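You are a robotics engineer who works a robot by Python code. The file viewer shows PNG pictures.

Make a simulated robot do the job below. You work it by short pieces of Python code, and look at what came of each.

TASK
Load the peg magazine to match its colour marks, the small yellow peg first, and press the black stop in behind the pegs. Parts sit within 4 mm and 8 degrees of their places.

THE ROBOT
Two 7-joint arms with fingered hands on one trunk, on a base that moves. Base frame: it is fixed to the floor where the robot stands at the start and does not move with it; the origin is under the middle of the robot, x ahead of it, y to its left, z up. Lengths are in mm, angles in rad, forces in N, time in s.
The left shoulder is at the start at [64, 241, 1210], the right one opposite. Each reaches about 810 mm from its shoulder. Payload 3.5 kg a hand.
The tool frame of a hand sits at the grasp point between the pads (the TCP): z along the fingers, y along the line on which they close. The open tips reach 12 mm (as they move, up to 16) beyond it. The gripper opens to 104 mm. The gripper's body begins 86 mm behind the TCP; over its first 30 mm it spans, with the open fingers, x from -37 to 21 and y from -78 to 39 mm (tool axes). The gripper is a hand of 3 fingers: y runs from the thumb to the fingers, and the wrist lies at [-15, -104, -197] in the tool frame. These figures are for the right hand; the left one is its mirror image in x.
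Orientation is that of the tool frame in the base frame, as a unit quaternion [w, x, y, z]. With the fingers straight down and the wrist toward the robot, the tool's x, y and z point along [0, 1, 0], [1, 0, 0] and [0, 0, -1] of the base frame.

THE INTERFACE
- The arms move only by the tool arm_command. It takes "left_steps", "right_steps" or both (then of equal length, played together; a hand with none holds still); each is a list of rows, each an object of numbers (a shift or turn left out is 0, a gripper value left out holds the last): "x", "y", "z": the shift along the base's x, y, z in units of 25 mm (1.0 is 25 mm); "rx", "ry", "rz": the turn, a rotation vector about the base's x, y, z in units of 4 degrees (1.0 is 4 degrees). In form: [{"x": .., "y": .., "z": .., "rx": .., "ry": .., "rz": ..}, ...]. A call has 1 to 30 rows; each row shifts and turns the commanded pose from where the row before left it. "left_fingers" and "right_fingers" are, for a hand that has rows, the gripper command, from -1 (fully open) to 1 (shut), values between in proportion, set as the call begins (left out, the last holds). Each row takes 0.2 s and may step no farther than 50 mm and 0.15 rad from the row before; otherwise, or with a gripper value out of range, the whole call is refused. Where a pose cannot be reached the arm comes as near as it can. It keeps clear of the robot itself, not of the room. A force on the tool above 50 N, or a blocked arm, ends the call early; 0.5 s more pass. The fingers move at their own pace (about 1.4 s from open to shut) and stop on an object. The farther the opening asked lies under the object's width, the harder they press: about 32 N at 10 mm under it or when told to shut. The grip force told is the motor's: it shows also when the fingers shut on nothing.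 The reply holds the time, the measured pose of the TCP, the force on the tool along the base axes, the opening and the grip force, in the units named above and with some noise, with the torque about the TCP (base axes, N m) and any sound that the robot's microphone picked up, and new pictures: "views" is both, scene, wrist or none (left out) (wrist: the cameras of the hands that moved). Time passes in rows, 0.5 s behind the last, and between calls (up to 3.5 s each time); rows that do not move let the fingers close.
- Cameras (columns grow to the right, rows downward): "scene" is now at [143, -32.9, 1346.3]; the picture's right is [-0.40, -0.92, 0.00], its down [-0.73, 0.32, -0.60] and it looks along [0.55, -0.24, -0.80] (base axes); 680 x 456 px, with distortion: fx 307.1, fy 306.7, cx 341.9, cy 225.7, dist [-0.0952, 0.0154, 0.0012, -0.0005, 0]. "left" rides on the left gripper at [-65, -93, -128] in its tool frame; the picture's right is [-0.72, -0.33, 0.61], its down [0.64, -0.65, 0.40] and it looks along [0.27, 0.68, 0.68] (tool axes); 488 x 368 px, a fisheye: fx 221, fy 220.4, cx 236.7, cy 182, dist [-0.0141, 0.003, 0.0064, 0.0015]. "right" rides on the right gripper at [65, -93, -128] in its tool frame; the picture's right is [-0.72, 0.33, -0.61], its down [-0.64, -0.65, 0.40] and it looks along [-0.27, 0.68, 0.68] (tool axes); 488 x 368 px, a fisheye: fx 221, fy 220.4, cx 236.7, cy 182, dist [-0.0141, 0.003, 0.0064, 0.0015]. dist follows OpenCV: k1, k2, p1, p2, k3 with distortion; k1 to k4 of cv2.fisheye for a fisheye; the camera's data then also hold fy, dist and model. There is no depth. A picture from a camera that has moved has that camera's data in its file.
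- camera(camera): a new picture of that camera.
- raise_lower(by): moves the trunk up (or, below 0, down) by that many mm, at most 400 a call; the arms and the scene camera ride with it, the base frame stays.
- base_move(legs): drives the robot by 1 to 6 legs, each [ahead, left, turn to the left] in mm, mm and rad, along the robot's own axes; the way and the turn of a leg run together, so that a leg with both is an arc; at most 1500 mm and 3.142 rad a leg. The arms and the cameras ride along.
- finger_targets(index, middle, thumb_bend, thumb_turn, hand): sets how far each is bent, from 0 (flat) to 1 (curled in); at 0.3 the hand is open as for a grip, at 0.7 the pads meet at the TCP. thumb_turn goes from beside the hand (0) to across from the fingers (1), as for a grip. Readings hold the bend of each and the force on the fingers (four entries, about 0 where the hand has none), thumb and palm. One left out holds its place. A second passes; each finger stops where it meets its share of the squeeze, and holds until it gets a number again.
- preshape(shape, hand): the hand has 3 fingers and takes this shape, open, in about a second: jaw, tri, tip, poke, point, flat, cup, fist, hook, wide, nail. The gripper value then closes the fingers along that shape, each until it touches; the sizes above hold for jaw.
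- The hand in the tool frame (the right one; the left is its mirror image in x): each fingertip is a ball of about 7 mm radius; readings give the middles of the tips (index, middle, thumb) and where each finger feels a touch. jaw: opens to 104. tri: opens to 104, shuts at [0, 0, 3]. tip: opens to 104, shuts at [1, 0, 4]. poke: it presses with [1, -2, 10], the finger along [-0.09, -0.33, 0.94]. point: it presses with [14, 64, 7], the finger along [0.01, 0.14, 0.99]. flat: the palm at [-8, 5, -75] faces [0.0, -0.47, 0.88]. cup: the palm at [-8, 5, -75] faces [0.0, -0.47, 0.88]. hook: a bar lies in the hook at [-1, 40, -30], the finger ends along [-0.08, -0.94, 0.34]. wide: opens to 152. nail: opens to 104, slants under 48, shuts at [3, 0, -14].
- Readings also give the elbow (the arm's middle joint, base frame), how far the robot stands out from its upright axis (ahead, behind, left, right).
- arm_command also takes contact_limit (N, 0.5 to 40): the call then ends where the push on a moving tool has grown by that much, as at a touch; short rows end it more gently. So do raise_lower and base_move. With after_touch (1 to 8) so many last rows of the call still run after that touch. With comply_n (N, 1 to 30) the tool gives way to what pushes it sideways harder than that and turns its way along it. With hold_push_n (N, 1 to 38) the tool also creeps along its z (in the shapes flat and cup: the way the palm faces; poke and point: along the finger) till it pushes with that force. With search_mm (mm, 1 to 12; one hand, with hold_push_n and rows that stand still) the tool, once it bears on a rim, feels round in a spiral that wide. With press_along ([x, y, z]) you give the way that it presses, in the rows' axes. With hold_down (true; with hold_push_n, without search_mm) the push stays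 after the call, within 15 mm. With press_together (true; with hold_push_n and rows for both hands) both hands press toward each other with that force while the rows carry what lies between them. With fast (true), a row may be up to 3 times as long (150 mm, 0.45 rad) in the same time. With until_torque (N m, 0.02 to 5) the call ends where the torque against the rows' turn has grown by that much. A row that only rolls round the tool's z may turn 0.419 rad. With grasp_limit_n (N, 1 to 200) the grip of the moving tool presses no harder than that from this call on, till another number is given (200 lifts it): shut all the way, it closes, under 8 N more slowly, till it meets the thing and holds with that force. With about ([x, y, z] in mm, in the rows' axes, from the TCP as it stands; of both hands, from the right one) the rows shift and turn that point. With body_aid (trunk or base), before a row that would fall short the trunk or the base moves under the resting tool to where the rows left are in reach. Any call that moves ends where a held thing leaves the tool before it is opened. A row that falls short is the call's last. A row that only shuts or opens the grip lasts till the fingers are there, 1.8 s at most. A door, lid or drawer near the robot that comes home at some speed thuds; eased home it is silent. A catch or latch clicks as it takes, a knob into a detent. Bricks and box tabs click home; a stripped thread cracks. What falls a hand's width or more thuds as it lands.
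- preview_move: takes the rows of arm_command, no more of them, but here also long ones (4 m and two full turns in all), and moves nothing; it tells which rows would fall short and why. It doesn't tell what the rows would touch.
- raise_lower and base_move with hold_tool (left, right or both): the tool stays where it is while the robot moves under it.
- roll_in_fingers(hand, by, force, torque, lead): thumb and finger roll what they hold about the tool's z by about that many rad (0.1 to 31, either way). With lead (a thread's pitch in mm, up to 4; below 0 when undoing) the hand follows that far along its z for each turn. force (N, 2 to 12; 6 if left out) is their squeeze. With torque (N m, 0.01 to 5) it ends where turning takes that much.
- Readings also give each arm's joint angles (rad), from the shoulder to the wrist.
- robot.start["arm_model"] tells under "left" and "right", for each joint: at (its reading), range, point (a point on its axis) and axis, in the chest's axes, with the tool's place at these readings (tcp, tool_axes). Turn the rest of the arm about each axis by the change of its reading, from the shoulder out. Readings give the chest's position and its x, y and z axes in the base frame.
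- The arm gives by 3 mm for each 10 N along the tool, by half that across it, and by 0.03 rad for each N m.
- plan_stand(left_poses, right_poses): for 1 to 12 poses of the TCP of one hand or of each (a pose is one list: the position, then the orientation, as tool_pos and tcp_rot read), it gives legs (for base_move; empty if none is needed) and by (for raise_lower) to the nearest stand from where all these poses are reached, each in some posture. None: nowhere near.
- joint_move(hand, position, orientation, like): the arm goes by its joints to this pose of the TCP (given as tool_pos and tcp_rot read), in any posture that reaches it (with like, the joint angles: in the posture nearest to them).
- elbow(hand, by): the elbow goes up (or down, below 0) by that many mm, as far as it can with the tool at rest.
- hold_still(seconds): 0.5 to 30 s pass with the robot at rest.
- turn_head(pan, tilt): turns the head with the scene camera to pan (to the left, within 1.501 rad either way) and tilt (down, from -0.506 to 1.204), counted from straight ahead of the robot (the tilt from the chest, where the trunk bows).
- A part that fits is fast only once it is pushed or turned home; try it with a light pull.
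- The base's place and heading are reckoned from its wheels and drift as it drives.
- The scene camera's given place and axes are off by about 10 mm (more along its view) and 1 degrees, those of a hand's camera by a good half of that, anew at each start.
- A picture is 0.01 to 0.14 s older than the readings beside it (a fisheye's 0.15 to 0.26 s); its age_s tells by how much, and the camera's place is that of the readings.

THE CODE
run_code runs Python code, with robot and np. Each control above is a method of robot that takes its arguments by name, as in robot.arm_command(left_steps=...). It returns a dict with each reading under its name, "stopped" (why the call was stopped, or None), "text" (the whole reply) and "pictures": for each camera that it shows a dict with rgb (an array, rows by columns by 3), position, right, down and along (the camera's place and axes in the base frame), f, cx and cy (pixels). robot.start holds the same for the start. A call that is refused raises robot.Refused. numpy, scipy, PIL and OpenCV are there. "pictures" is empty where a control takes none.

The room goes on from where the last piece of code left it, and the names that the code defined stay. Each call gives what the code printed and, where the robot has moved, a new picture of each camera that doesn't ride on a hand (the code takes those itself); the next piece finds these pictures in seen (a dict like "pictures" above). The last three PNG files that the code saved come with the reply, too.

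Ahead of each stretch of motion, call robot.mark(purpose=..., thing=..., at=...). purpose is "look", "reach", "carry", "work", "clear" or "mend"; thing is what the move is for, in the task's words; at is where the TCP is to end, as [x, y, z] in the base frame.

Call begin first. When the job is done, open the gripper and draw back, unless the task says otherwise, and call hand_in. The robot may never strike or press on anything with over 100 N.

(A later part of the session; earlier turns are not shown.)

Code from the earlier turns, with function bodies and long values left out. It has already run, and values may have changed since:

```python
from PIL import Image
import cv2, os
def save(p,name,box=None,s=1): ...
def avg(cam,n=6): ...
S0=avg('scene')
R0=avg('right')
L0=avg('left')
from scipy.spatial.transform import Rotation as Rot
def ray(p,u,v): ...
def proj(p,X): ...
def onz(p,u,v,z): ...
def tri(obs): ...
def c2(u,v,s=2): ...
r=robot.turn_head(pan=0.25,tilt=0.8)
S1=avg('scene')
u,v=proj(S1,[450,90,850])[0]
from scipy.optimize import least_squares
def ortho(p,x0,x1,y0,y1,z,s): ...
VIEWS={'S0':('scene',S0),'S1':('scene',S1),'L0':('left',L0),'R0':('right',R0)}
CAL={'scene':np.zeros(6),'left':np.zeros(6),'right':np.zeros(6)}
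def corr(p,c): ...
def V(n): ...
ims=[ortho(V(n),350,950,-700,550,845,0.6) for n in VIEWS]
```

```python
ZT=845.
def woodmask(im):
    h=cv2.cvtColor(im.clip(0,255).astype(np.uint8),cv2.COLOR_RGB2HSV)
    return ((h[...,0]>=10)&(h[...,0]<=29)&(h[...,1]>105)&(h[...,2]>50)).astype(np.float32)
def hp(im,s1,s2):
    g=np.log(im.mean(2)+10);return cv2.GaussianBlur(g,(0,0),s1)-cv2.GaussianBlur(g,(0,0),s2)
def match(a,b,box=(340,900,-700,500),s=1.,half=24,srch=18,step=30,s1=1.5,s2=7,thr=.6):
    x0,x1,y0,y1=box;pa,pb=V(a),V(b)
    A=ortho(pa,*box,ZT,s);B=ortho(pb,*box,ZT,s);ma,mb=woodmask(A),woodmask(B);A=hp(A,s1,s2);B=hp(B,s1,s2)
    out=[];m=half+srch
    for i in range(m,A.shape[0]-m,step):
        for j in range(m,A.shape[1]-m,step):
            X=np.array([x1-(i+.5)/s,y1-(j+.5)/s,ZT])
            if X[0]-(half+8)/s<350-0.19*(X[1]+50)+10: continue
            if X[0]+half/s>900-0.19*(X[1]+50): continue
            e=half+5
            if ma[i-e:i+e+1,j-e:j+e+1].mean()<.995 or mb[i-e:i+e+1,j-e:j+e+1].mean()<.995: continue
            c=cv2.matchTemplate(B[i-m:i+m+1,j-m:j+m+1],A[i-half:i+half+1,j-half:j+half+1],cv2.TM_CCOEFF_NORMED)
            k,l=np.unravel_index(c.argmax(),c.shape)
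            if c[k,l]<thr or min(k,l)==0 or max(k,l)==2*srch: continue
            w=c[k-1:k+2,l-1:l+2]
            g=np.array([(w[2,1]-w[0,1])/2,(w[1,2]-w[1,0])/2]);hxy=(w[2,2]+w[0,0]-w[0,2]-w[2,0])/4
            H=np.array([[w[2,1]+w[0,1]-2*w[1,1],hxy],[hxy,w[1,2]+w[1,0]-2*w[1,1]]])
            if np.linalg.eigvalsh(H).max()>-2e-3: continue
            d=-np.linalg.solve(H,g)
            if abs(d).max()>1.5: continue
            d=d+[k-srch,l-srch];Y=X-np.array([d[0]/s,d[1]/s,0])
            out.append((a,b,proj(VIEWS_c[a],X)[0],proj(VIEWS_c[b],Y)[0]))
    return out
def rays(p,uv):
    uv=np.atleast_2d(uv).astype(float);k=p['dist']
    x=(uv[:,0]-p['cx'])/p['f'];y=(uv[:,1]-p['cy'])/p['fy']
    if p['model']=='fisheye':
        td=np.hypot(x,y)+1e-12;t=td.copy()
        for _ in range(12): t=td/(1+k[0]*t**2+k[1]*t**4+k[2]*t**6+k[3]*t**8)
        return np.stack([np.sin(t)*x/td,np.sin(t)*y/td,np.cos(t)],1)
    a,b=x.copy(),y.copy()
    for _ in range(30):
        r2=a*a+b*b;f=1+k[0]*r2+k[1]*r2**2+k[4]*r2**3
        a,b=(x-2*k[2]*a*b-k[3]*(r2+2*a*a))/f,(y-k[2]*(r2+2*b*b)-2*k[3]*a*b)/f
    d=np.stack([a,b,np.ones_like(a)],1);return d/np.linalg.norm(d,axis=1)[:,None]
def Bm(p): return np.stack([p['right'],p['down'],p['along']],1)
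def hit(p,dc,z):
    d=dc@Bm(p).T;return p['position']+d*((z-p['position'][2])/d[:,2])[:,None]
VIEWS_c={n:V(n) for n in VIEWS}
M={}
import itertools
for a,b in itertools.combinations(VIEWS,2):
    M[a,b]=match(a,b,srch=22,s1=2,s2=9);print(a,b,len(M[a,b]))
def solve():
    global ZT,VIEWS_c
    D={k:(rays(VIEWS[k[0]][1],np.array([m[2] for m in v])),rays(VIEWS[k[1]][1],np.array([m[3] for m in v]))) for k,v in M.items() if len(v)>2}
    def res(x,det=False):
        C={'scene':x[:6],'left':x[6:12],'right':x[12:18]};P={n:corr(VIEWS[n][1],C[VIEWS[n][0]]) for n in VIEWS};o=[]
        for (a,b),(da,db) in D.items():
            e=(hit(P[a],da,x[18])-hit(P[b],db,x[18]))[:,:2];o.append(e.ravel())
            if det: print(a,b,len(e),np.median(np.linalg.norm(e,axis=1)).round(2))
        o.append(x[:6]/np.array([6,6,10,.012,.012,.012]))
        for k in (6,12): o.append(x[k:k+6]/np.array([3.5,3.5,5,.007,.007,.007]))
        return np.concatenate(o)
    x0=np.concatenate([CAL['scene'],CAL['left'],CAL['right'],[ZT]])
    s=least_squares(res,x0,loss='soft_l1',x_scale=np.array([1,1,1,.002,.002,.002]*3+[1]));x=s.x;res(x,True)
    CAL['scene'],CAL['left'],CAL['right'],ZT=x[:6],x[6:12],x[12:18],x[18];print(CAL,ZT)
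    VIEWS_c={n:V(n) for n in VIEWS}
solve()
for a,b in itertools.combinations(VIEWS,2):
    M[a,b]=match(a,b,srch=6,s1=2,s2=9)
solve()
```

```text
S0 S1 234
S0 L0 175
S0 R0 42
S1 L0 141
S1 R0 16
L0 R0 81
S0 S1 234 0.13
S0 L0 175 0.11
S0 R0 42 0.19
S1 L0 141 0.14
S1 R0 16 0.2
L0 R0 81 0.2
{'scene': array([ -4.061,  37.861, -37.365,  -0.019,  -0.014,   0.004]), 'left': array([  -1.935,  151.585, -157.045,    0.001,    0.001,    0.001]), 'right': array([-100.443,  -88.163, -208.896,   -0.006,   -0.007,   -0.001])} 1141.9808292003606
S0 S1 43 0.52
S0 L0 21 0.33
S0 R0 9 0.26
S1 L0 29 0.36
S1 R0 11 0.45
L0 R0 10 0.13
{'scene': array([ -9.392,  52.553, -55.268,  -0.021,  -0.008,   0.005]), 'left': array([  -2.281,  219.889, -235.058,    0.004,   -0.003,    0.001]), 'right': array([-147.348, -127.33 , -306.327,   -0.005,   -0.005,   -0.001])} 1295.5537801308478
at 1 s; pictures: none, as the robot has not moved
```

```python
CAL={'scene':np.zeros(6),'left':np.zeros(6),'right':np.zeros(6)};ZT=845.
VIEWS_c={n:V(n) for n in VIEWS}
for a,b in itertools.combinations(VIEWS,2): M[a,b]=match(a,b,srch=22,s1=2,s2=9)
EXTRA=[]   # (view, uv, X world, sigma px)
JIT={}
def V(n):
    k,p=VIEWS[n];return corr(corr(p,CAL[k]),JIT.get(n,np.zeros(6)))
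def solve(zprior=None,verbose=True):
    global ZT,VIEWS_c
    names=list(VIEWS)
    D={k:(rays(VIEWS[k[0]][1],np.array([m[2] for m in v])),np.array([m[3] for m in v]),rays(VIEWS[k[1]][1],np.array([m[3] for m in v])),np.array([m[2] for m in v])) for k,v in M.items() if len(v)>2}
    def res(x,det=False):
        C={'scene':x[:6],'left':x[6:12],'right':x[12:18]}
        P={n:corr(corr(VIEWS[n][1],C[VIEWS[n][0]]),x[19+6*i:25+6*i]) for i,n in enumerate(names)};o=[]
        for (a,b),(da,ub,db,ua) in D.items():
            e=np.vstack([proj(P[b],hit(P[a],da,x[18]))-ub,proj(P[a],hit(P[b],db,x[18]))-ua])
            n=np.linalg.norm(e,axis=1)[:,None]
            if det: print(a,b,len(ub),np.median(n).round(2),end='; ')
            o.append((e/0.5/np.sqrt(np.sqrt(1+(n/.5)**2))*min(1,np.sqrt(40/len(ub)))).ravel())
        for n,uv,X,sg in EXTRA:
            e=proj(P[n],X)[0]-uv;o.append(e/sg)
            if det: print(n,'extra',e.round(2))
        o.append(x[:6]/np.array([6,6,10,.012,.012,.012]))
        for k in (6,12): o.append(x[k:k+6]/np.array([3.5,3.5,5,.007,.007,.007]))
        o.append(x[19:]/np.tile([.4,.4,.4,.0015,.0015,.0015],len(names)))
        if zprior: o.append([(x[18]-zprior[0])/zprior[1]])
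        return np.concatenate(o)
    x0=np.concatenate([CAL['scene'],CAL['left'],CAL['right'],[ZT]]+[JIT.get(n,np.zeros(6)) for n in names])
    s=least_squares(res,x0,x_scale=np.array([1,1,1,.002,.002,.002]*3+[1]+[1,1,1,.002,.002,.002]*len(names)));x=s.x;res(x,verbose)
    CAL['scene'],CAL['left'],CAL['right'],ZT=x[:6],x[6:12],x[12:18],x[18]
    for i,n in enumerate(names): JIT[n]=x[19+6*i:25+6*i]
    sd=np.sqrt(np.diag(np.linalg.inv(s.jac.T@s.jac)))
    print('\n',CAL,ZT,'\nsd',sd[:19])
    VIEWS_c={n:V(n) for n in VIEWS}
solve()
for a,b in itertools.combinations(VIEWS,2): M[a,b]=match(a,b,srch=6,s1=2,s2=9)
solve()
ims=[ortho(V(n),350,950,-700,550,ZT,0.6) for n in VIEWS]
Image.fromarray(np.vstack([np.hstack(ims[:2]),np.hstack(ims[2:])]).astype(np.uint8)).save('o.png')
```

```text
S0 S1 234 0.12; S0 L0 175 0.09; S0 R0 42 0.18; S1 L0 141 0.13; S1 R0 16 0.23; L0 R0 81 0.16; 
 {'scene': array([ 6.406,  2.83 , -0.567, -0.019, -0.011,  0.007]), 'left': array([-1.766,  2.791,  7.031,  0.004,  0.002,  0.004]), 'right': array([ 2.715, -3.812, -1.011, -0.005, -0.006,  0.003])} 817.3077570050193 
sd [1.14  1.942 2.316 0.002 0.003 0.003 1.86  2.382 3.126 0.003 0.003 0.003
 2.409 2.05  3.358 0.003 0.003 0.003 5.208]
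S0 S1 271 0.1; S0 L0 199 0.07; S0 R0 179 0.09; S1 L0 193 0.11; S1 R0 174 0.13; L0 R0 149 0.1; 
 {'scene': array([ 6.455,  2.597, -0.568, -0.02 , -0.011,  0.007]), 'left': array([-1.82 ,  3.073,  6.841,  0.003,  0.003,  0.005]), 'right': array([ 2.883, -2.631, -1.597, -0.004, -0.008,  0.004])} 817.9658712312756 
sd [1.115 1.917 2.303 0.002 0.003 0.003 1.844 2.376 3.115 0.003 0.003 0.003
 2.4   1.998 3.35  0.003 0.002 0.003 5.17 ]
at 1 s; pictures: o.png
```

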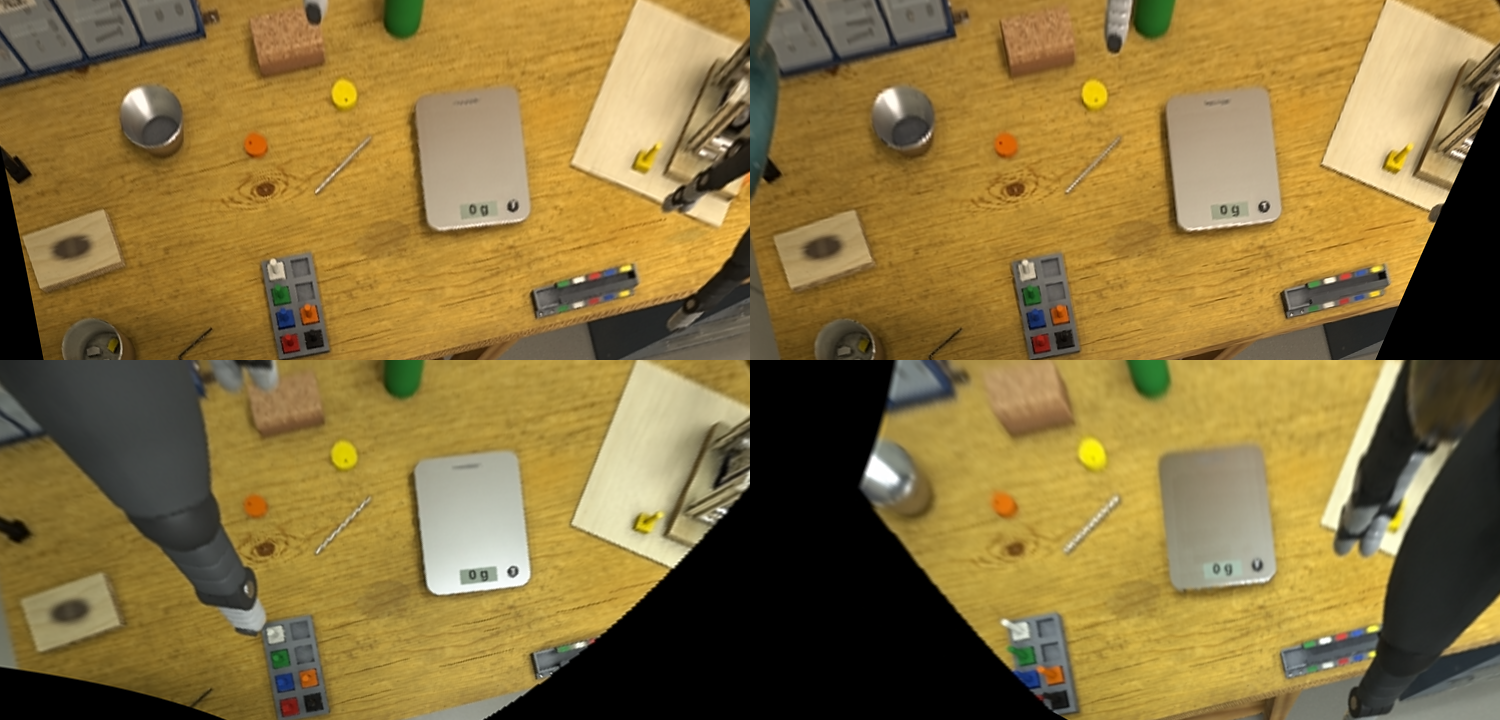

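```python
from PIL import ImageDraw
def og(n,cx,cy,hx,hy,z,s,grid=10,gain=1,gam=1):
    p=V(n) if isinstance(n,str) else n
    a=ortho(p,cx-hx,cx+hx,cy-hy,cy+hy,z,s); a=(255*(a*gain/255).clip(0,1)**gam)
    im=Image.fromarray(a.astype(np.uint8));d=ImageDraw.Draw(im)
    if grid:
        for x in range(int(np.ceil((cx-hx)/grid))*grid,int(cx+hx)+1,grid):
            v=(cx+hx-x)*s;d.text((0,v-5),str(x),fill=(0,255,255))
            for y in range(int(np.ceil((cy-hy)/grid))*grid,int(cy+hy)+1,grid):
                u=(cy+hy-y)*s;d.rectangle([u-1,v-1,u,v],fill=(0,255,255))
        for y in range(int(np.ceil((cy-hy)/grid))*grid,int(cy+hy)+1,grid):
            d.text(((cy+hy-y)*s-10,0),str(y),fill=(0,255,255))
    return np.array(im)
def put(name,ims,cols=None):
    cols=cols or len(ims);rows=[np.hstack(ims[i:i+cols]+[np.zeros_like(ims[0])]*(cols-len(ims[i:i+cols]))) for i in range(0,len(ims),cols)]
    Image.fromarray(np.vstack(rows).astype(np.uint8)).save(name)
put('a.png',[og(n,690,-540,70,70,ZT+10,4) for n in ('S0','S1','L0')])
put('b.png',[og(n,465,-420,60,110,ZT+14,3.5) for n in ('S0','S1','R0','L0')],2)
put('c.png',[og(n,440,60,100,65,ZT+10,3.5) for n in ('S0','S1','L0')])
```

```text
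at 1 s; pictures: a.png, b.png, c.png
```

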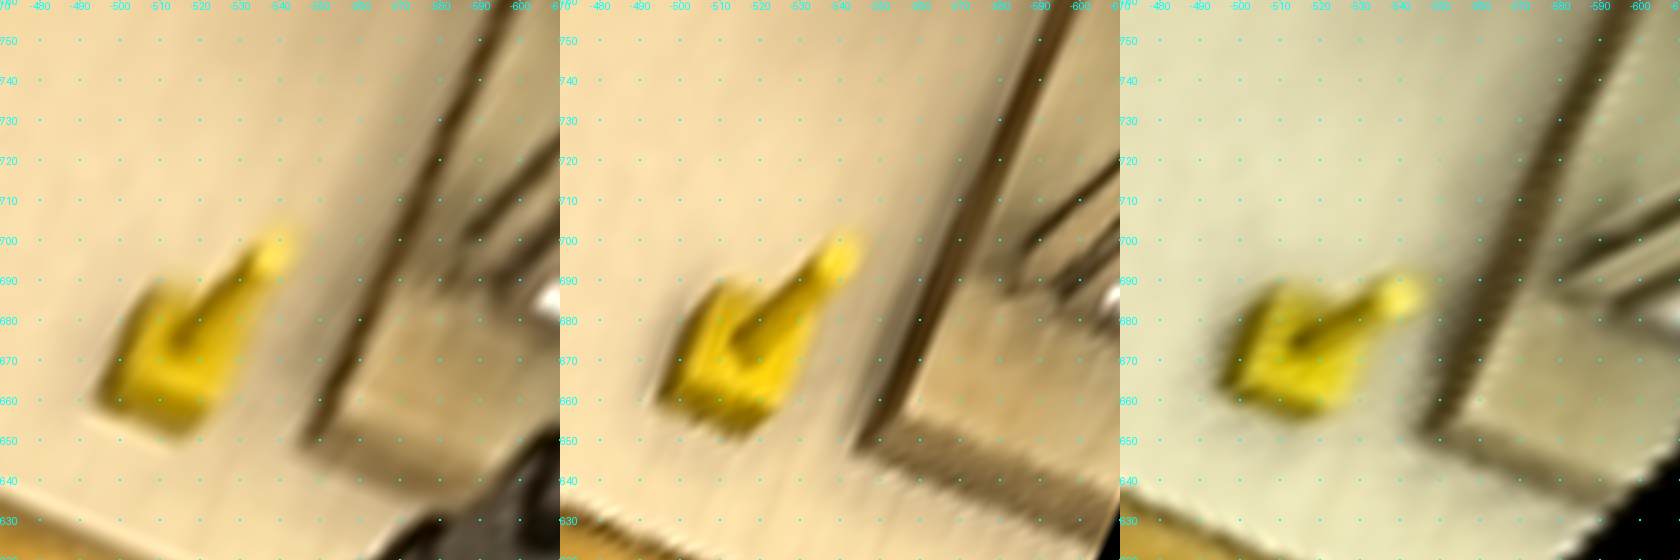

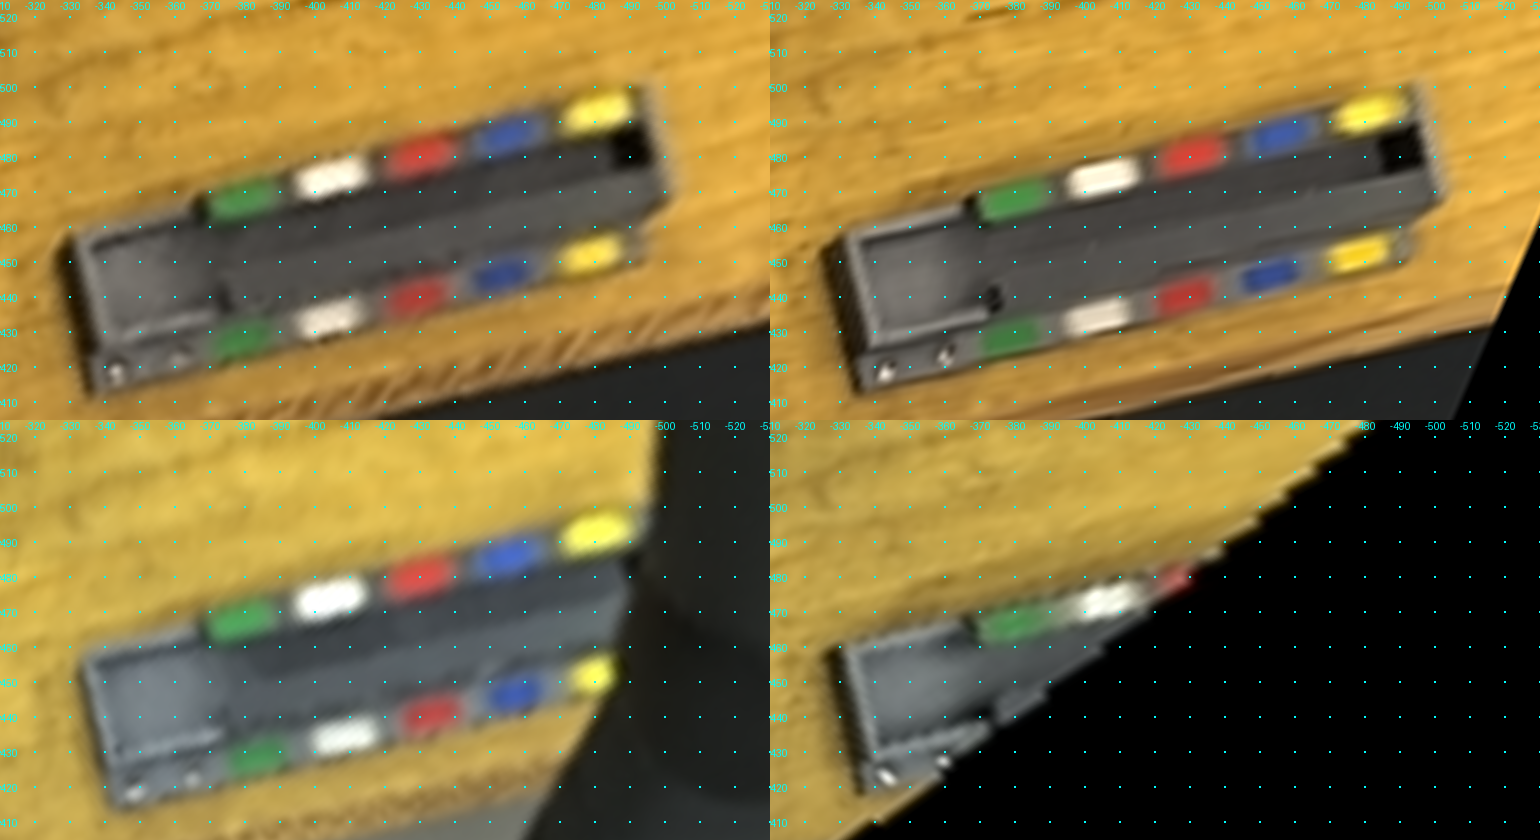

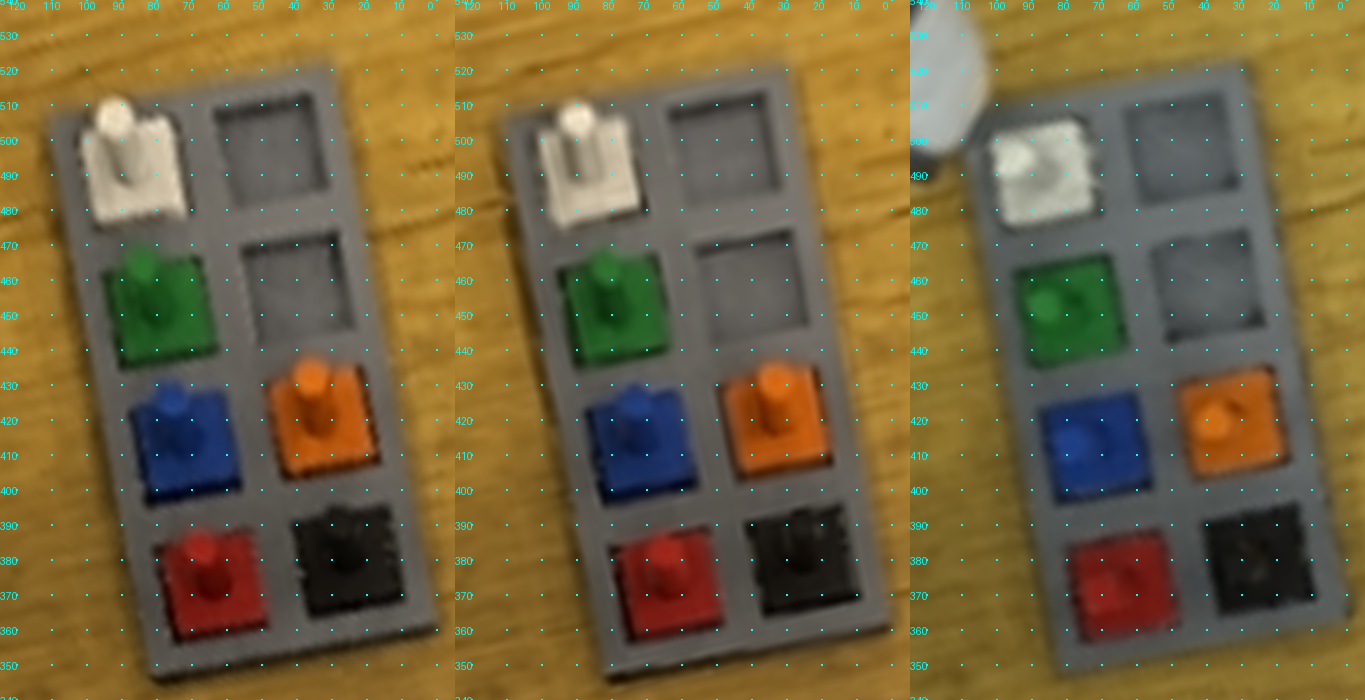

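```python
RD=np.array([[0,1,0],[1,0,0],[0,0,-1.]])
def Ry(deg): return Rot.from_euler('z',deg,degrees=True).as_matrix()@RD
def q2R(q): return Rot.from_quat([q[1],q[2],q[3],q[0]]).as_matrix()
def R2q(R):
    q=Rot.from_matrix(R).as_quat();return [float(q[3]),float(q[0]),float(q[1]),float(q[2])]
def P(p,yaw): return [float(a) for a in p]+R2q(Ry(yaw))
RP=[P([672,-517,843],-24),P([672,-517,900],-24),P([446,-352,845],13.5),P([476,-478,845],13.5),P([491,87,845],10),P([373,63,845],10),P([491,87,900],10)]
for name,kw in [('right',dict(right_poses=RP)),('right y',dict(right_poses=RP[:2])),('right rest',dict(right_poses=RP[2:])),('stop',dict(left_poses=[P([665,510,850],25)])),('both',dict(right_poses=RP,left_poses=[P([665,510,850],25)])),('lbay',dict(left_poses=[P([446,-352,850],-76.5)])),('lbay2',dict(left_poses=[P([446,-352,850],13.5)]))]:
    r=robot.plan_stand(**kw);print(name,r['text'])
put('a.png',[og(n,670,520,50,50,ZT+8,5,gain=1.6,gam=.6) for n in ('S0','S1','L0')])
```

```text
right legs: [[0.0, 0.0, 0.262]]
by: -200.0
right y legs: [[150.0, 0.0, 0.0]]
by: 0.0
right rest legs: []
by: 0.0
stop legs: [[75.0, 0.0, 0.0]]
by: -100.0
both legs: [[0.0, 0.0, 0.262]]
by: -200.0
lbay legs: [[150.0, -150.0, 0.0]]
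by: 0.0
lbay2 legs: [[75.0, -225.0, 0.0]]
by: 0.0
at 1 s; pictures: scene, a.png
```

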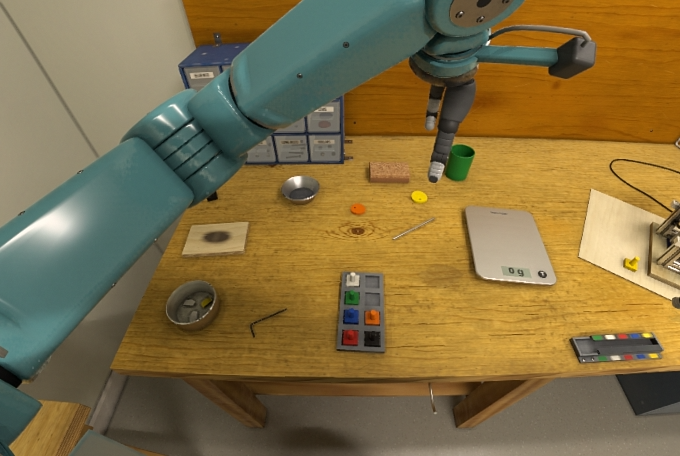

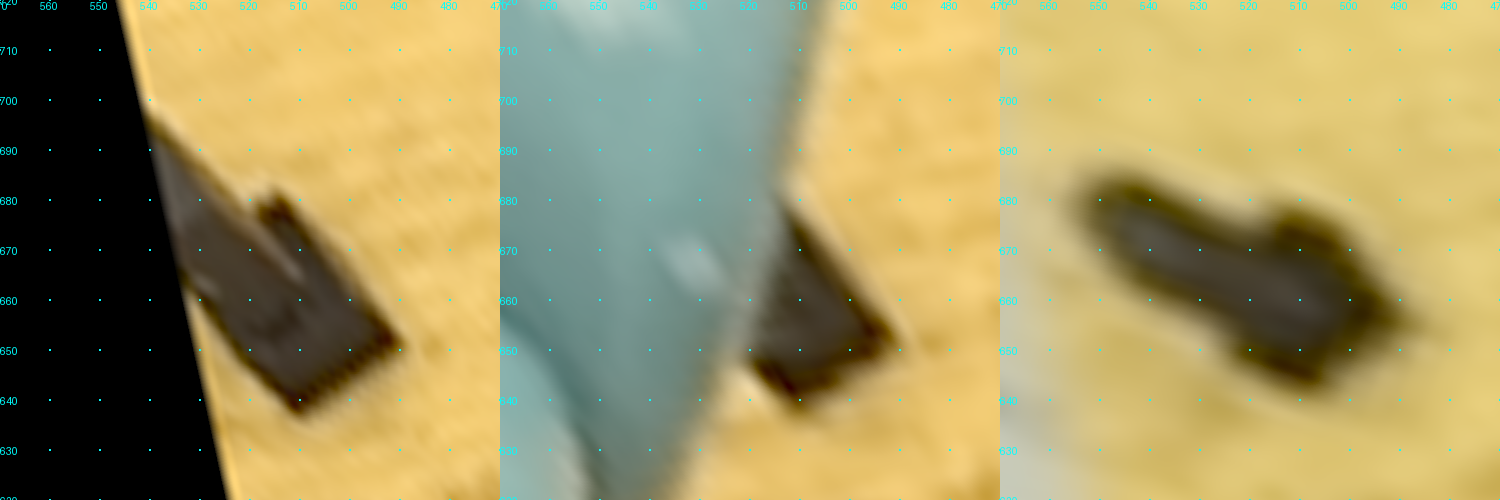

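```python
AM=robot.start['arm_model']
def fk(h,q,cp,cR):
    m=AM[h];R=np.eye(3);t=np.zeros(3);pts=[]
    for i in range(7):
        a=np.array(m['axis'][i]);p=np.array(m['point'][i]);pts.append(R@p+t)
        Ri=Rot.from_rotvec(a/np.linalg.norm(a)*(q[i]-m['at'][i])).as_matrix()
        t=t+R@(p-Ri@p);R=R@Ri
    return cp+cR@(R@np.array(m['tcp'])+t),cR@R@np.array(m['tool_axes']).T,[cp+cR@p for p in pts]
st=robot.start;cp0=np.array(st['chest position']);cR0=np.array(st['chest axes']).T
for h in ('left','right'):
    p,R,pts=fk(h,st[h+'_joint angles'],cp0,cR0);print(p,st[h+'_tool_pos'],np.array(pts))
def ik(h,p,R,cp,cR,q0=None):
    rg=np.array(AM[h]['range']);q0=np.clip(q0 if q0 is not None else AM[h]['at'],rg[:,0]+.02,rg[:,1]-.02)
    def f(q):
        a,B,_=fk(h,q,cp,cR);return np.concatenate([a-p,200*Rot.from_matrix(B@R.T).as_rotvec(),.3*(q-q0)])
    s=least_squares(f,q0,bounds=(rg[:,0]+.01,rg[:,1]-.01));return s.x,np.linalg.norm(s.fun[:6])
for dx,dy,dz in [(0,0,-120),(60,0,-100),(80,0,-100),(80,0,-60),(110,0,0)]:
    cp=cp0+[dx,dy,dz];print(dx,dy,dz)
    for h,p,y in [('right',[672,-517,843],-24),('right',[672,-517,900],-24),('right',[446,-352,845],13.5),('right',[446,-352,900],13.5),('right',[476,-478,845],13.5),('right',[491,87,845],10),('right',[373,63,845],10),('right',[373,63,900],10),('left',[662,512,845],33)]:
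        q,e=ik(h,np.array(p,float),Ry(y),cp,cR0);print('  ',h,p,round(e,1),q.round(2),fk(h,q,cp,cR0)[2][3].round())
print('base front',onz(V('S0'),335,406,200),onz(V('S0'),335,406,300), tri([(V('S0'),*c2(862,824,2.5)),(V('S1'),*c2(1088,1030,2.5)),(V('R0'),*c2(52,396))]))
print(tri([(V('S0'),*c2(958,820,2.5)),(V('S1'),*c2(1142,1070,2.5)),(V('R0'),*c2(248,527))]))
print([onz(V('S1'),*c2(u,v,2.5),ZT).round() for u,v in [(280,920),(800,940),(1500,925)]])
```

```text
[ 505.292  -13.198 1150.268] [506.3, -13.4, 1148.8] [[  63.15   173.4   1211.454]
 [  63.15   240.4   1211.454]
 [ 152.991  245.785 1202.166]
 [ 365.643  234.237 1196.023]
 [ 396.492  159.674 1243.348]
 [ 401.033    1.697 1347.648]
 [ 434.064    1.726 1303.644]]
[ 360.078 -357.614 1041.18 ] [360.9, -358.2, 1040.3] [[  63.15  -173.6   1211.454]
 [  63.15  -240.6   1211.454]
 [  53.586 -325.021 1180.343]
 [  58.252 -528.054 1115.7  ]
 [ 135.199 -492.498 1155.433]
 [ 256.298 -373.099 1238.725]
 [ 289.269 -373.03  1194.672]]
0 0 -120
   right [672, -517, 843] 6.9 [-1.14  2.56  0.25  0.79  2.49 -0.45  0.29] [ 315. -402. 1142.]
   right [672, -517, 900] 0.0 [-1.14  2.46  0.66  0.7   2.07 -0.72  0.35] [ 304. -417. 1144.]
   right [446, -352, 845] 0.0 [ 0.24  1.02  0.02  2.16  1.   -1.36  0.27] [ 111. -499.  940.]
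   right [446, -352, 900] 0.0 [ 0.41  1.06  0.03  2.17  1.11 -1.5   0.31] [ 132. -505.  960.]
   right [476, -478, 845] 0.0 [ 0.27  1.08  0.15  1.72  1.22 -1.28 -0.17] [ 111. -509.  959.]
   right [491, 87, 845] 0.0 [ 0.9  -0.2  -0.87  1.61  0.05 -1.78  0.76] [ 281. -159.  897.]
   right [373, 63, 845] 0.0 [ 1.1   0.03 -1.3   2.07  0.4  -2.    1.36] [ 318. -222.  929.]
   right [373, 63, 900] 0.0 [ 1.38  0.03 -1.32  2.09  0.7  -2.    1.54] [ 353. -222. 1004.]
   left [662, 512, 845] 0.0 [ 1.33  0.76 -0.91  0.83  0.75 -1.13  0.59] [ 289.  431. 1025.]
60 0 -100
   right [672, -517, 843] 0.0 [-1.14  2.2   0.73  1.16  1.5  -0.59  0.81] [ 313. -474. 1149.]
   right [672, -517, 900] 0.0 [-1.06  2.14  0.86  1.2   1.48 -0.76  0.73] [ 298. -483. 1162.]
   right [446, -352, 845] 0.0 [-0.24  1.11  0.33  2.34  1.   -1.2   0.35] [ 104. -515.  985.]
   right [446, -352, 900] 0.0 [-0.18  1.2   0.45  2.38  1.16 -1.31  0.4 ] [ 119. -526. 1011.]
   right [476, -478, 845] 0.0 [-0.2   1.07  0.5   1.91  1.26 -1.2  -0.16] [ 106. -512.  979.]
   right [491, 87, 845] 0.0 [ 0.76 -0.17 -0.97  1.81 -0.04 -1.87  0.82] [ 312. -165.  887.]
   right [373, 63, 845] 0.0 [ 1.27  0.01 -1.58  2.19  0.56 -2.    1.75] [ 398. -214.  987.]
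   right [373, 63, 900] 0.0 [ 1.49 -0.02 -1.51  2.22  0.82 -2.    1.86] [ 418. -205. 1052.]
   left [662, 512, 845] 0.0 [ 1.13  1.   -0.89  1.26  0.79 -1.18  0.8 ] [ 287.  482. 1029.]
80 0 -100
   right [672, -517, 843] 0.0 [-1.13  2.1   0.8   1.28  1.35 -0.65  0.88] [ 311. -491. 1145.]
   right [672, -517, 900] 0.0 [-0.99  2.08  0.81  1.32  1.42 -0.77  0.79] [ 299. -495. 1166.]
   right [446, -352, 845] 0.0 [-0.35  1.05  0.45  2.4   1.   -1.23  0.32] [ 103. -509.  976.]
   right [446, -352, 900] 0.0 [-0.25  1.11  0.56  2.44  1.16 -1.37  0.36] [ 122. -518.  992.]
   right [476, -478, 845] 0.0 [-0.28  1.02  0.61  1.97  1.25 -1.25 -0.18] [ 108. -506.  969.]
   right [491, 87, 845] 0.0 [ 0.74 -0.17 -1.01  1.87 -0.06 -1.91  0.84] [ 325. -165.  881.]
   right [373, 63, 845] 0.0 [ 1.35 -0.03 -1.65  2.23  0.64 -2.    1.89] [ 425. -202. 1007.]
   right [373, 63, 900] 0.0 [ 1.55 -0.06 -1.55  2.26  0.88 -2.    1.98] [ 439. -193. 1068.]
   left [662, 512, 845] 0.0 [ 1.09  1.08 -0.91  1.37  0.81 -1.18  0.85] [ 288.  495. 1034.]
80 0 -60
   right [672, -517, 843] 0.0 [ 0.75  0.72 -0.15  1.24  0.51 -1.24  0.3 ] [ 301. -437.  984.]
   right [672, -517, 900] 0.0 [-1.09  2.09  0.8   1.3   1.37 -0.68  0.85] [ 307. -492. 1192.]
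   right [446, -352, 845] 0.0 [-0.39  1.02  0.34  2.35  0.89 -1.12  0.29] [  94. -502. 1007.]
   right [446, -352, 900] 0.0 [-0.33  1.06  0.48  2.42  1.04 -1.27  0.33] [ 107. -511. 1019.]
   right [476, -478, 845] 0.0 [-0.31  0.99  0.53  1.93  1.22 -1.13 -0.22] [ 102. -501. 1001.]
   right [491, 87, 845] 0.0 [ 0.63 -0.16 -1.    1.83 -0.14 -1.8   0.81] [ 299. -170.  901.]
   right [373, 63, 845] 0.0 [ 1.13  0.01 -1.66  2.18  0.39 -2.    1.73] [ 397. -215.  989.]
   right [373, 63, 900] 0.0 [ 1.41 -0.04 -1.63  2.24  0.71 -2.    1.92] [ 431. -199. 1065.]
   left [662, 512, 845] 0.0 [ 1.04  1.05 -0.94  1.33  0.78 -1.08  0.89] [ 288.  491. 1061.]
110 0 0
   right [672, -517, 843] 0.0 [ 0.56  0.73 -0.11  1.29  0.5  -1.11  0.34] [ 296. -439. 1018.]
   right [672, -517, 900] 0.0 [ 0.61  0.79 -0.1   1.39  0.55 -1.26  0.37] [ 300. -453. 1036.]
   right [446, -352, 845] 0.0 [-0.55  0.91  0.29  2.32  0.75 -0.96  0.22] [  84. -484. 1054.]
   right [446, -352, 900] 0.0 [-0.53  0.92  0.46  2.43  0.88 -1.13  0.23] [  88. -489. 1059.]
   right [476, -478, 845] 0.0 [-0.43  0.89  0.51  1.91  1.18 -0.99 -0.32] [ 100. -484. 1046.]
   right [491, 87, 845] 0.0 [ 0.43 -0.13 -1.03  1.81 -0.29 -1.65  0.8 ] [ 276. -177.  934.]
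   right [373, 63, 845] 0.0 [ 0.12 -0.04 -1.21  2.12 -0.57 -1.76  0.81] [ 184. -201.  911.]
   right [373, 63, 900] 0.0 [ 0.27 -0.11 -1.26  2.22 -0.51 -2.    0.8 ] [ 226. -181.  919.]
   left [662, 512, 845] 0.0 [ 0.93  1.1  -1.04  1.38  0.73 -0.94  1.03] [ 297.  499. 1113.]
base front [234.449 -38.541 200.   ] [226.047 -38.489 300.   ] (array([ 305.4, -107.6,  747.7]), [0.6, 0.6, 0.1])
(array([ 510.2, -418.2, -272.2]), [7.5, 1.5, 6.8])
[array([209., 460., 818.]), array([299.,  98., 818.]), array([ 413., -379.,  818.])]
at 1 s; pictures: none, as the robot has not moved
```

```python
n_=np.array([np.cos(np.radians(13.4)),np.sin(np.radians(13.4)),0])
def line2(obs):
    A=[];b=[]
    for p,u,v in obs:
        o,d=ray(p,u,v);o2=np.array([o@n_,o[2]]);d2=np.array([d@n_,d[2]]);nn=np.array([-d2[1],d2[0]])/np.linalg.norm(d2);A.append(nn);b.append(nn@o2)
    return np.linalg.lstsq(np.array(A),np.array(b),rcond=None)[0]
print('beam',line2([(V('S0'),*c2(760,880,2.5)),(V('S1'),*c2(900,990,2.5)),(V('R0'),*c2(170,438))]))
print('feet',onz(V('S1'),*c2(1142,1070,2.5),0),onz(V('S1'),*c2(660,1070,2.5),0))
for dx,dz in [(100,0),(110,0),(120,0),(90,-40),(75,-60)]:
    def Q(p,y): return P(np.array(p)-[dx,0,dz],y)
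    a=robot.plan_stand(right_poses=[Q([672,-517,843],-24),Q([672,-517,900],-24)])['text']
    b=robot.plan_stand(right_poses=[Q([446,-352,845],13.5),Q([446,-352,900],13.5),Q([476,-478,845],13.5),Q([491,87,845],100),Q([373,63,845],100),Q([373,63,900],100)])['text']
    c=robot.plan_stand(left_poses=[Q([662,512,845],33)])['text']
    print(dx,dz,repr(a),repr(b),repr(c))
cp=cp0+[100,0,-30]
for h,p,y in [('right',[672,-517,843],-24),('right',[446,-352,900],13.5),('right',[491,87,845],100),('right',[373,63,845],100),('right',[373,63,900],100)]:
    q,e=ik(h,np.array(p,float),Ry(y),cp,cR0,np.array([.5,.8,0,1.7,.6,-1.2,.3]));print('  ',h,p,round(e,1),q.round(2),fk(h,q,cp,cR0)[2][3].round())
```

```text
beam [438.611 163.547]
feet [ 450.87  -346.994    0.   ] [273.063 375.468   0.   ]
100 0 'legs: []\nby: -100.0' 'legs: []\nby: 0.0' 'legs: []\nby: -100.0'
110 0 'legs: []\nby: -100.0' 'legs: []\nby: 0.0' 'legs: []\nby: -100.0'
120 0 'legs: []\nby: -100.0' 'legs: []\nby: 0.0' 'legs: []\nby: -100.0'
90 -40 'legs: []\nby: -100.0' 'legs: []\nby: 0.0' 'legs: []\nby: -100.0'
75 -60 'legs: [[75.0, 0.0, 0.0]]\nby: 0.0' 'legs: [[0.0, 75.0, 0.0]]\nby: 0.0' 'legs: []\nby: -100.0'
   right [672, -517, 843] 0.0 [ 0.63  0.72 -0.09  1.3   0.5  -1.19  0.32] [ 299. -438.  996.]
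   right [446, -352, 900] 0.0 [-0.24  0.69  0.49  2.45  0.91 -1.48  0.07] [ 108. -444.  964.]
   right [491, 87, 845] 0.0 [ 0.77  0.   -0.84  1.58  0.96 -1.51 -0.71] [ 359. -221.  951.]
   right [373, 63, 845] 0.0 [ 0.6   0.19 -1.01  2.07  0.87 -1.52 -0.41] [ 315. -273.  921.]
   right [373, 63, 900] 0.0 [ 0.71  0.14 -0.98  2.15  0.96 -1.63 -0.28] [ 345. -260.  940.]
at 1 s; pictures: scene
```

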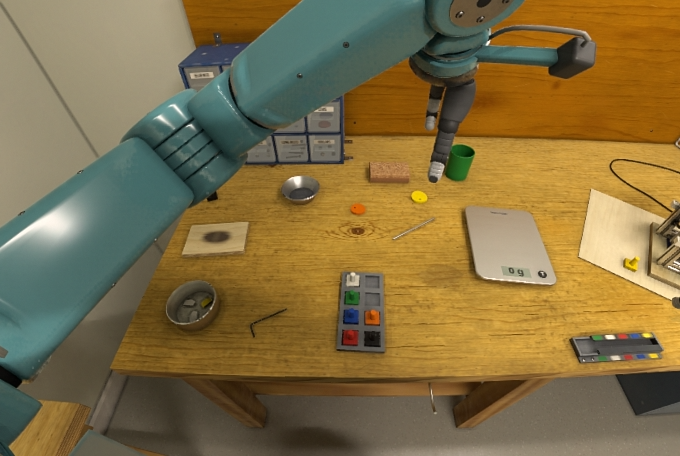

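```python
LAST=robot.start
def cur(h,r=None):
    r=r or LAST;return np.array(r[h+'_tool_pos'],float),q2R(r[h+'_tcp_rot'])
def row(p0,R0_,p1,R1):
    d=(np.array(p1)-p0)/25;w=np.degrees(Rot.from_matrix(R1@R0_.T).as_rotvec())/4
    return dict(zip(['x','y','z','rx','ry','rz'],[float(a) for a in np.concatenate([d,w])]))
def prev(h,wps,off=(0,0,0)):
    p,R=cur(h);rows=[]
    for q,y in wps:
        q=np.array(q,float)-off;Q=Ry(y) if np.isscalar(y) else y;rows.append(row(p,R,q,Q));p,R=q,Q
    print(robot.preview_move(**{h+'_steps':rows})['text'])
for off in [(100,0,0),(100,0,-40),(80,0,-60),(0,0,-130)]:
    print(off)
    prev('right',[([672,-517,920],-24),([672,-517,843],-24),([672,-517,900],-24),([446,-352,900],13.5),([446,-352,845],13.5),([476,-478,845],13.5),([476,-478,900],13.5),([430,-100,900],70),([373,63,900],100),([373,63,845],100),([491,87,845],100)],np.array(off))
    prev('left',[([662,512,940],33),([662,512,845],33)],np.array(off))
```

```text
(100, 0, 0)
every row is in reach
right fingertips at the last pose, as now bent (base frame): [[375.0, 144.0, 841.0], [391.0, 148.0, 840.0], [401.0, 30.0, 842.0]]
every row is in reach
left fingertips at the last pose, as now bent (base frame): [[614.0, 539.0, 842.0], [606.0, 554.0, 841.0], [513.0, 480.0, 843.0]]
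(100, 0, -40)
every row is in reach
right fingertips at the last pose, as now bent (base frame): [[375.0, 144.0, 881.0], [391.0, 148.0, 880.0], [401.0, 30.0, 882.0]]
every row is in reach
left fingertips at the last pose, as now bent (base frame): [[614.0, 539.0, 882.0], [606.0, 554.0, 881.0], [513.0, 480.0, 883.0]]
(80, 0, -60)
right hand would fall short: row 11 (row 11: the arm would meet the other arm; short by 15.0 mm and 0.0 rad; the last pose is in reach with the trunk moved by 50.0 mm; with body_aid the robot looks for a place from which the rows are in reach)
right fingertips at the last pose, as now bent (base frame): [[395.0, 144.0, 901.0], [411.0, 148.0, 900.0], [421.0, 30.0, 902.0]]
every row is in reach
left fingertips at the last pose, as now bent (base frame): [[634.0, 539.0, 902.0], [626.0, 554.0, 901.0], [533.0, 480.0, 903.0]]
(0, 0, -130)
right hand would fall short: row 10, 11 (row 10: the arm would meet the other arm; short by 14.0 mm and 0.0 rad; the last pose is in reach with the trunk moved by 50.0 mm; with body_aid the robot looks for a place from which the rows are in reach)
right fingertips at the last pose, as now bent (base frame): [[475.0, 144.0, 971.0], [491.0, 148.0, 970.0], [501.0, 30.0, 972.0]]
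every row is in reach
left fingertips at the last pose, as now bent (base frame): [[714.0, 539.0, 972.0], [706.0, 554.0, 971.0], [613.0, 480.0, 973.0]]
at 1 s; pictures: scene
```

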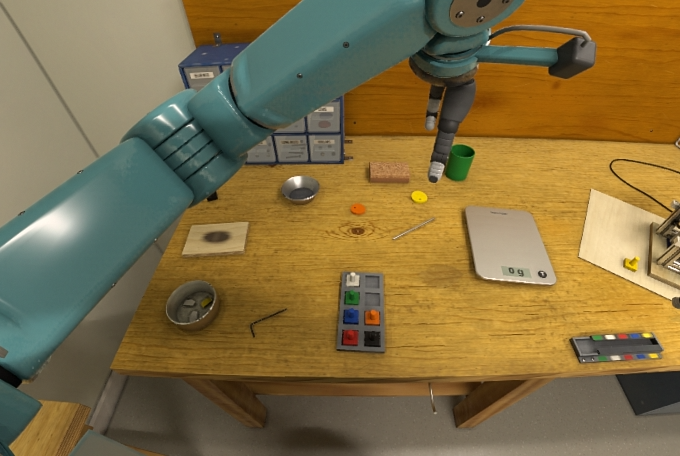

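```python
def brief(r,hs=('right',)):
    global LAST
    LAST=r
    print('t',r['t'],'stopped:',r['stopped'])
    for h in hs:
        p,R=cur(h,r);yaw=np.degrees(np.arctan2(R[1,1],R[0,1]))
        print(h,p,'yaw %.2f'%yaw,'z',R[:,2],'F',r[h+'_contact_force'],'T',r[h+'_ft_torque'],'w',r[h+'_grip_width'],'gf',r[h+'_grip_force'],'\n  tips',r[h+'_fingertips'],'ff',r[h+'_finger forces'],'q',r[h+'_joint angles'],'elbow',r[h+'_elbow'])
    known=('t:','left_','right_','trunk','robot x','stands','chest','head')
    for l in r['text'].split('\n'):
        if not l.startswith(known) or 'touch' in l or 'mean' in l: print('  >',l)
robot.mark(purpose='reach',thing='small yellow peg',at=[461,-358,1040])
r=robot.base_move(legs=[[100,0,0]]);brief(r,('left','right'));print(r['robot x, y, heading'],r['chest position'],r['chest axes'])
S2=avg('scene');R1=avg('right');L1=avg('left')
save(R1,'r.png',s=2)
```

```text
t 2.9 stopped: None
left [ 608.3  -13.5 1149. ] yaw -0.16 z [ 0.  0. -1.] F [-0.1, 1.9, -0.6] T [0.0, 0.01, -0.01] w 103.8 gf 0.1 
  tips [[-6.2, 58.7, 2.8], [10.9, 58.7, 4.2], [0.7, -59.2, 1.8]] ff [0.0, 0.0, 0.1, 0.1, 0.0, 0.0] q [1.59, 0.059, -0.986, 1.653, 0.775, -2.011, 1.173] elbow [466.4, 233.7, 1195.1]
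right [ 462.2 -357.1 1039.7] yaw 0.00 z [-0.001  0.001 -1.   ] F [0.3, 0.5, -0.2] T [0.0, 0.02, 0.0] w 103.4 gf 0.1 
  tips [[5.8, 58.4, 2.9], [-10.2, 59.2, 4.2], [0.6, -58.8, 2.2]] ff [0.0, 0.1, 0.1, 0.0, 0.0, 0.0] q [-0.176, 1.203, 0.616, 2.51, 1.159, -1.538, 0.681] elbow [158.4, -526.6, 1114.9]
[105.8, 1.0, -0.001] [146.6, 1.2, 1210.8] [[0.9924, -0.0007, -0.1229], [0.0007, 1.0, 0.0], [0.1229, -0.0001, 0.9924]]
at 3 s; pictures: scene, r.png
```

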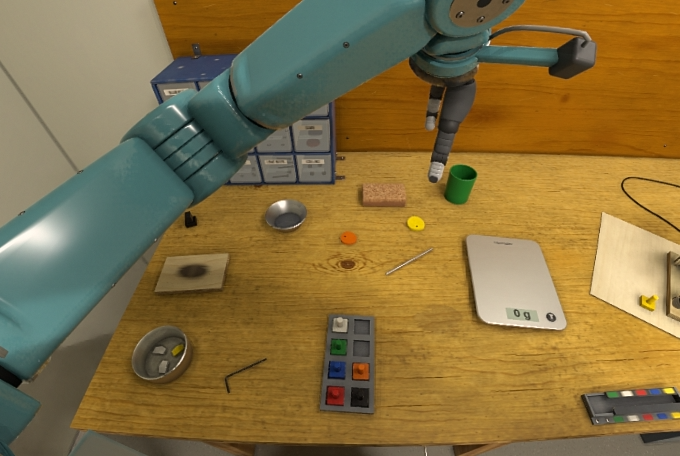

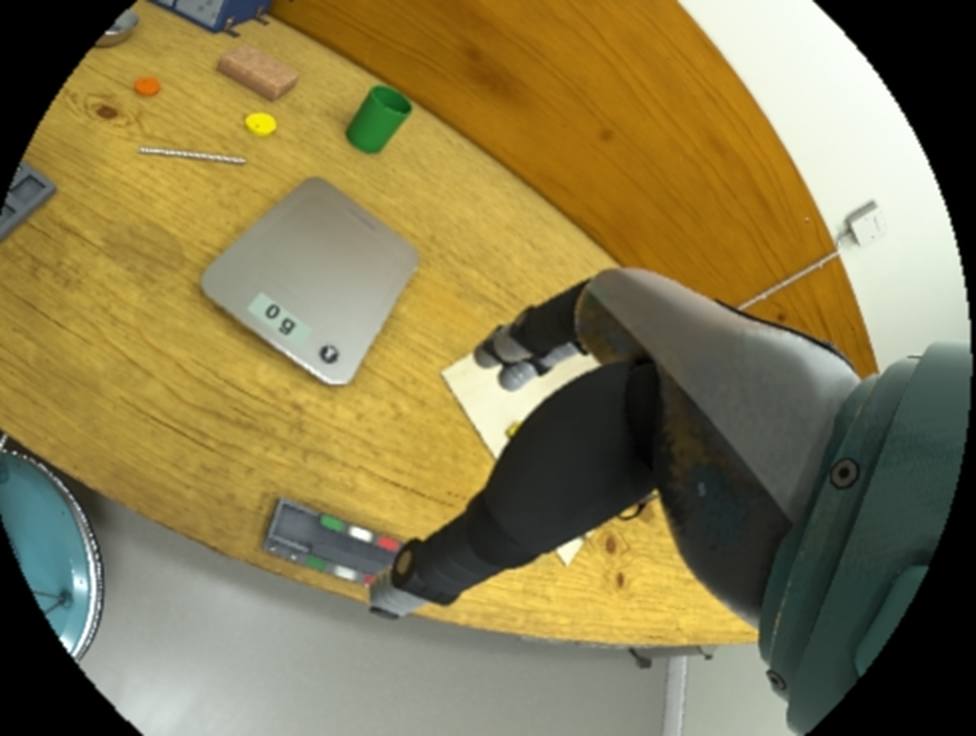

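```python
EP={n:0 for n in VIEWS};EPT={0:np.zeros(3)};CUREP=1
def ept(p,e):
    if e is None: return p
    Rz=Rot.from_rotvec([0,0,e[2]]).as_matrix();q=dict(p);q['position']=Rz@p['position']+[e[0],e[1],0]
    for k in ('right','down','along'): q[k]=Rz@p[k]
    return q
def V(n):
    k,p=VIEWS[n];return ept(corr(corr(p,CAL[k]),JIT.get(n,np.zeros(6))),EPT.get(EP[n]))
def add(n,k,p):
    VIEWS[n]=(k,p);EP[n]=CUREP;VIEWS_c[n]=V(n)
def solve(zprior=None,verbose=False,ES=None):
    global ZT,VIEWS_c
    from scipy.sparse import lil_matrix
    names=list(VIEWS);eps=sorted(EPT);N=19+6*len(names)
    D={k:(rays(VIEWS[k[0]][1],np.array([m[2] for m in v])),np.array([m[3] for m in v]),rays(VIEWS[k[1]][1],np.array([m[3] for m in v])),np.array([m[2] for m in v])) for k,v in M.items() if len(v)>4}
    def res(x,det=False):
        C={'scene':x[:6],'left':x[6:12],'right':x[12:18]};E={e:x[N+3*i:N+3*i+3] for i,e in enumerate(eps)}
        P={n:ept(corr(corr(VIEWS[n][1],C[VIEWS[n][0]]),x[19+6*i:25+6*i]),E.get(EP[n])) for i,n in enumerate(names)};o=[]
        for (a,b),(da,ub,db,ua) in D.items():
            e=np.vstack([proj(P[b],hit(P[a],da,x[18]))-ub,proj(P[a],hit(P[b],db,x[18]))-ua])
            n=np.linalg.norm(e,axis=1)[:,None]
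            if det: print(a,b,len(ub),np.median(n).round(2),end='; ')
            o.append((e/0.3/np.sqrt(np.sqrt(1+(n/.3)**2))*min(1,np.sqrt(30/len(ub)))).ravel())
        for n,uv,X,sg in EXTRA:
            e=proj(corr(VIEWS[n][1],C[VIEWS[n][0]]),X)[0]-uv;o.append(e/sg)
            if det: print(n,'extra',e.round(2))
        o.append(x[:6]/np.array([6,6,10,.012,.012,.012]))
        for k in (6,12): o.append(x[k:k+6]/np.array([3.5,3.5,5,.007,.007,.007]))
        o.append(x[19:N]/np.tile([.4,.4,.4,.0015,.0015,.0015],len(names)))
        o.append(x[N:]/np.tile([8,8,.02],len(eps)))
        if zprior: o.append([(x[18]-zprior[0])/zprior[1]])
        return np.concatenate(o)
    x0=np.concatenate([CAL['scene'],CAL['left'],CAL['right'],[ZT]]+[JIT.get(n,np.zeros(6)) for n in names]+[EPT[e] for e in eps])
    s=least_squares(res,x0,x_scale=np.array([1,1,1,.002,.002,.002]*3+[1]+[1,1,1,.002,.002,.002]*len(names)+[1,1,.002]*len(eps)),max_nfev=15);x=s.x;res(x,verbose)
    CAL['scene'],CAL['left'],CAL['right'],ZT=x[:6],x[6:12],x[12:18],x[18]
    for i,n in enumerate(names): JIT[n]=x[19+6*i:25+6*i]
    for i,e in enumerate(eps): EPT[e]=x[N+3*i:N+3*i+3]
    sd=np.sqrt(np.diag(np.linalg.inv(s.jac.T@s.jac)))
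    print('\n',CAL,'ZT %.1f'%ZT,EPT,'\nsd',sd[:19])
    VIEWS_c={n:V(n) for n in VIEWS}
add('S2','scene',S2);add('R1','right',R1);add('L1','left',L1)
for k in [('S2','S1'),('S2','S0'),('S2','L1'),('S2','R1'),('R1','R0'),('L1','L0'),('L1','R1'),('R1','S0')]: M[k]=match(*k,srch=10,s1=2,s2=9)
solve(verbose=True)
save(S0,'a.png',(410,20,520,150),7);save(L1,'b.png',(340,0,480,130),7);save(S2,'c.png',(170,195,215,240),16)
```

```text
S0 S1 271 0.1; S0 L0 199 0.08; S0 R0 179 0.08; S1 L0 193 0.12; S1 R0 174 0.12; L0 R0 149 0.09; S2 S1 265 0.11; S2 S0 271 0.09; S2 L1 164 0.12; S2 R1 158 0.11; R1 R0 160 0.08; L1 L0 139 0.08; L1 R1 108 0.11; R1 S0 159 0.08; 
 {'scene': array([ 6.654,  2.436, -0.187, -0.02 , -0.011,  0.007]), 'left': array([-2.05 ,  2.593,  6.221,  0.003,  0.003,  0.004]), 'right': array([ 2.281, -2.467, -1.271, -0.003, -0.008,  0.005])} ZT 818.3 {0: array([2.962, 0.654, 0.   ])} 
sd [0.984 1.831 2.195 0.001 0.003 0.003 1.745 2.344 3.066 0.003 0.002 0.003
 2.352 1.872 3.312 0.003 0.002 0.003 5.074]
at 3 s; pictures: a.png, b.png, c.png
```

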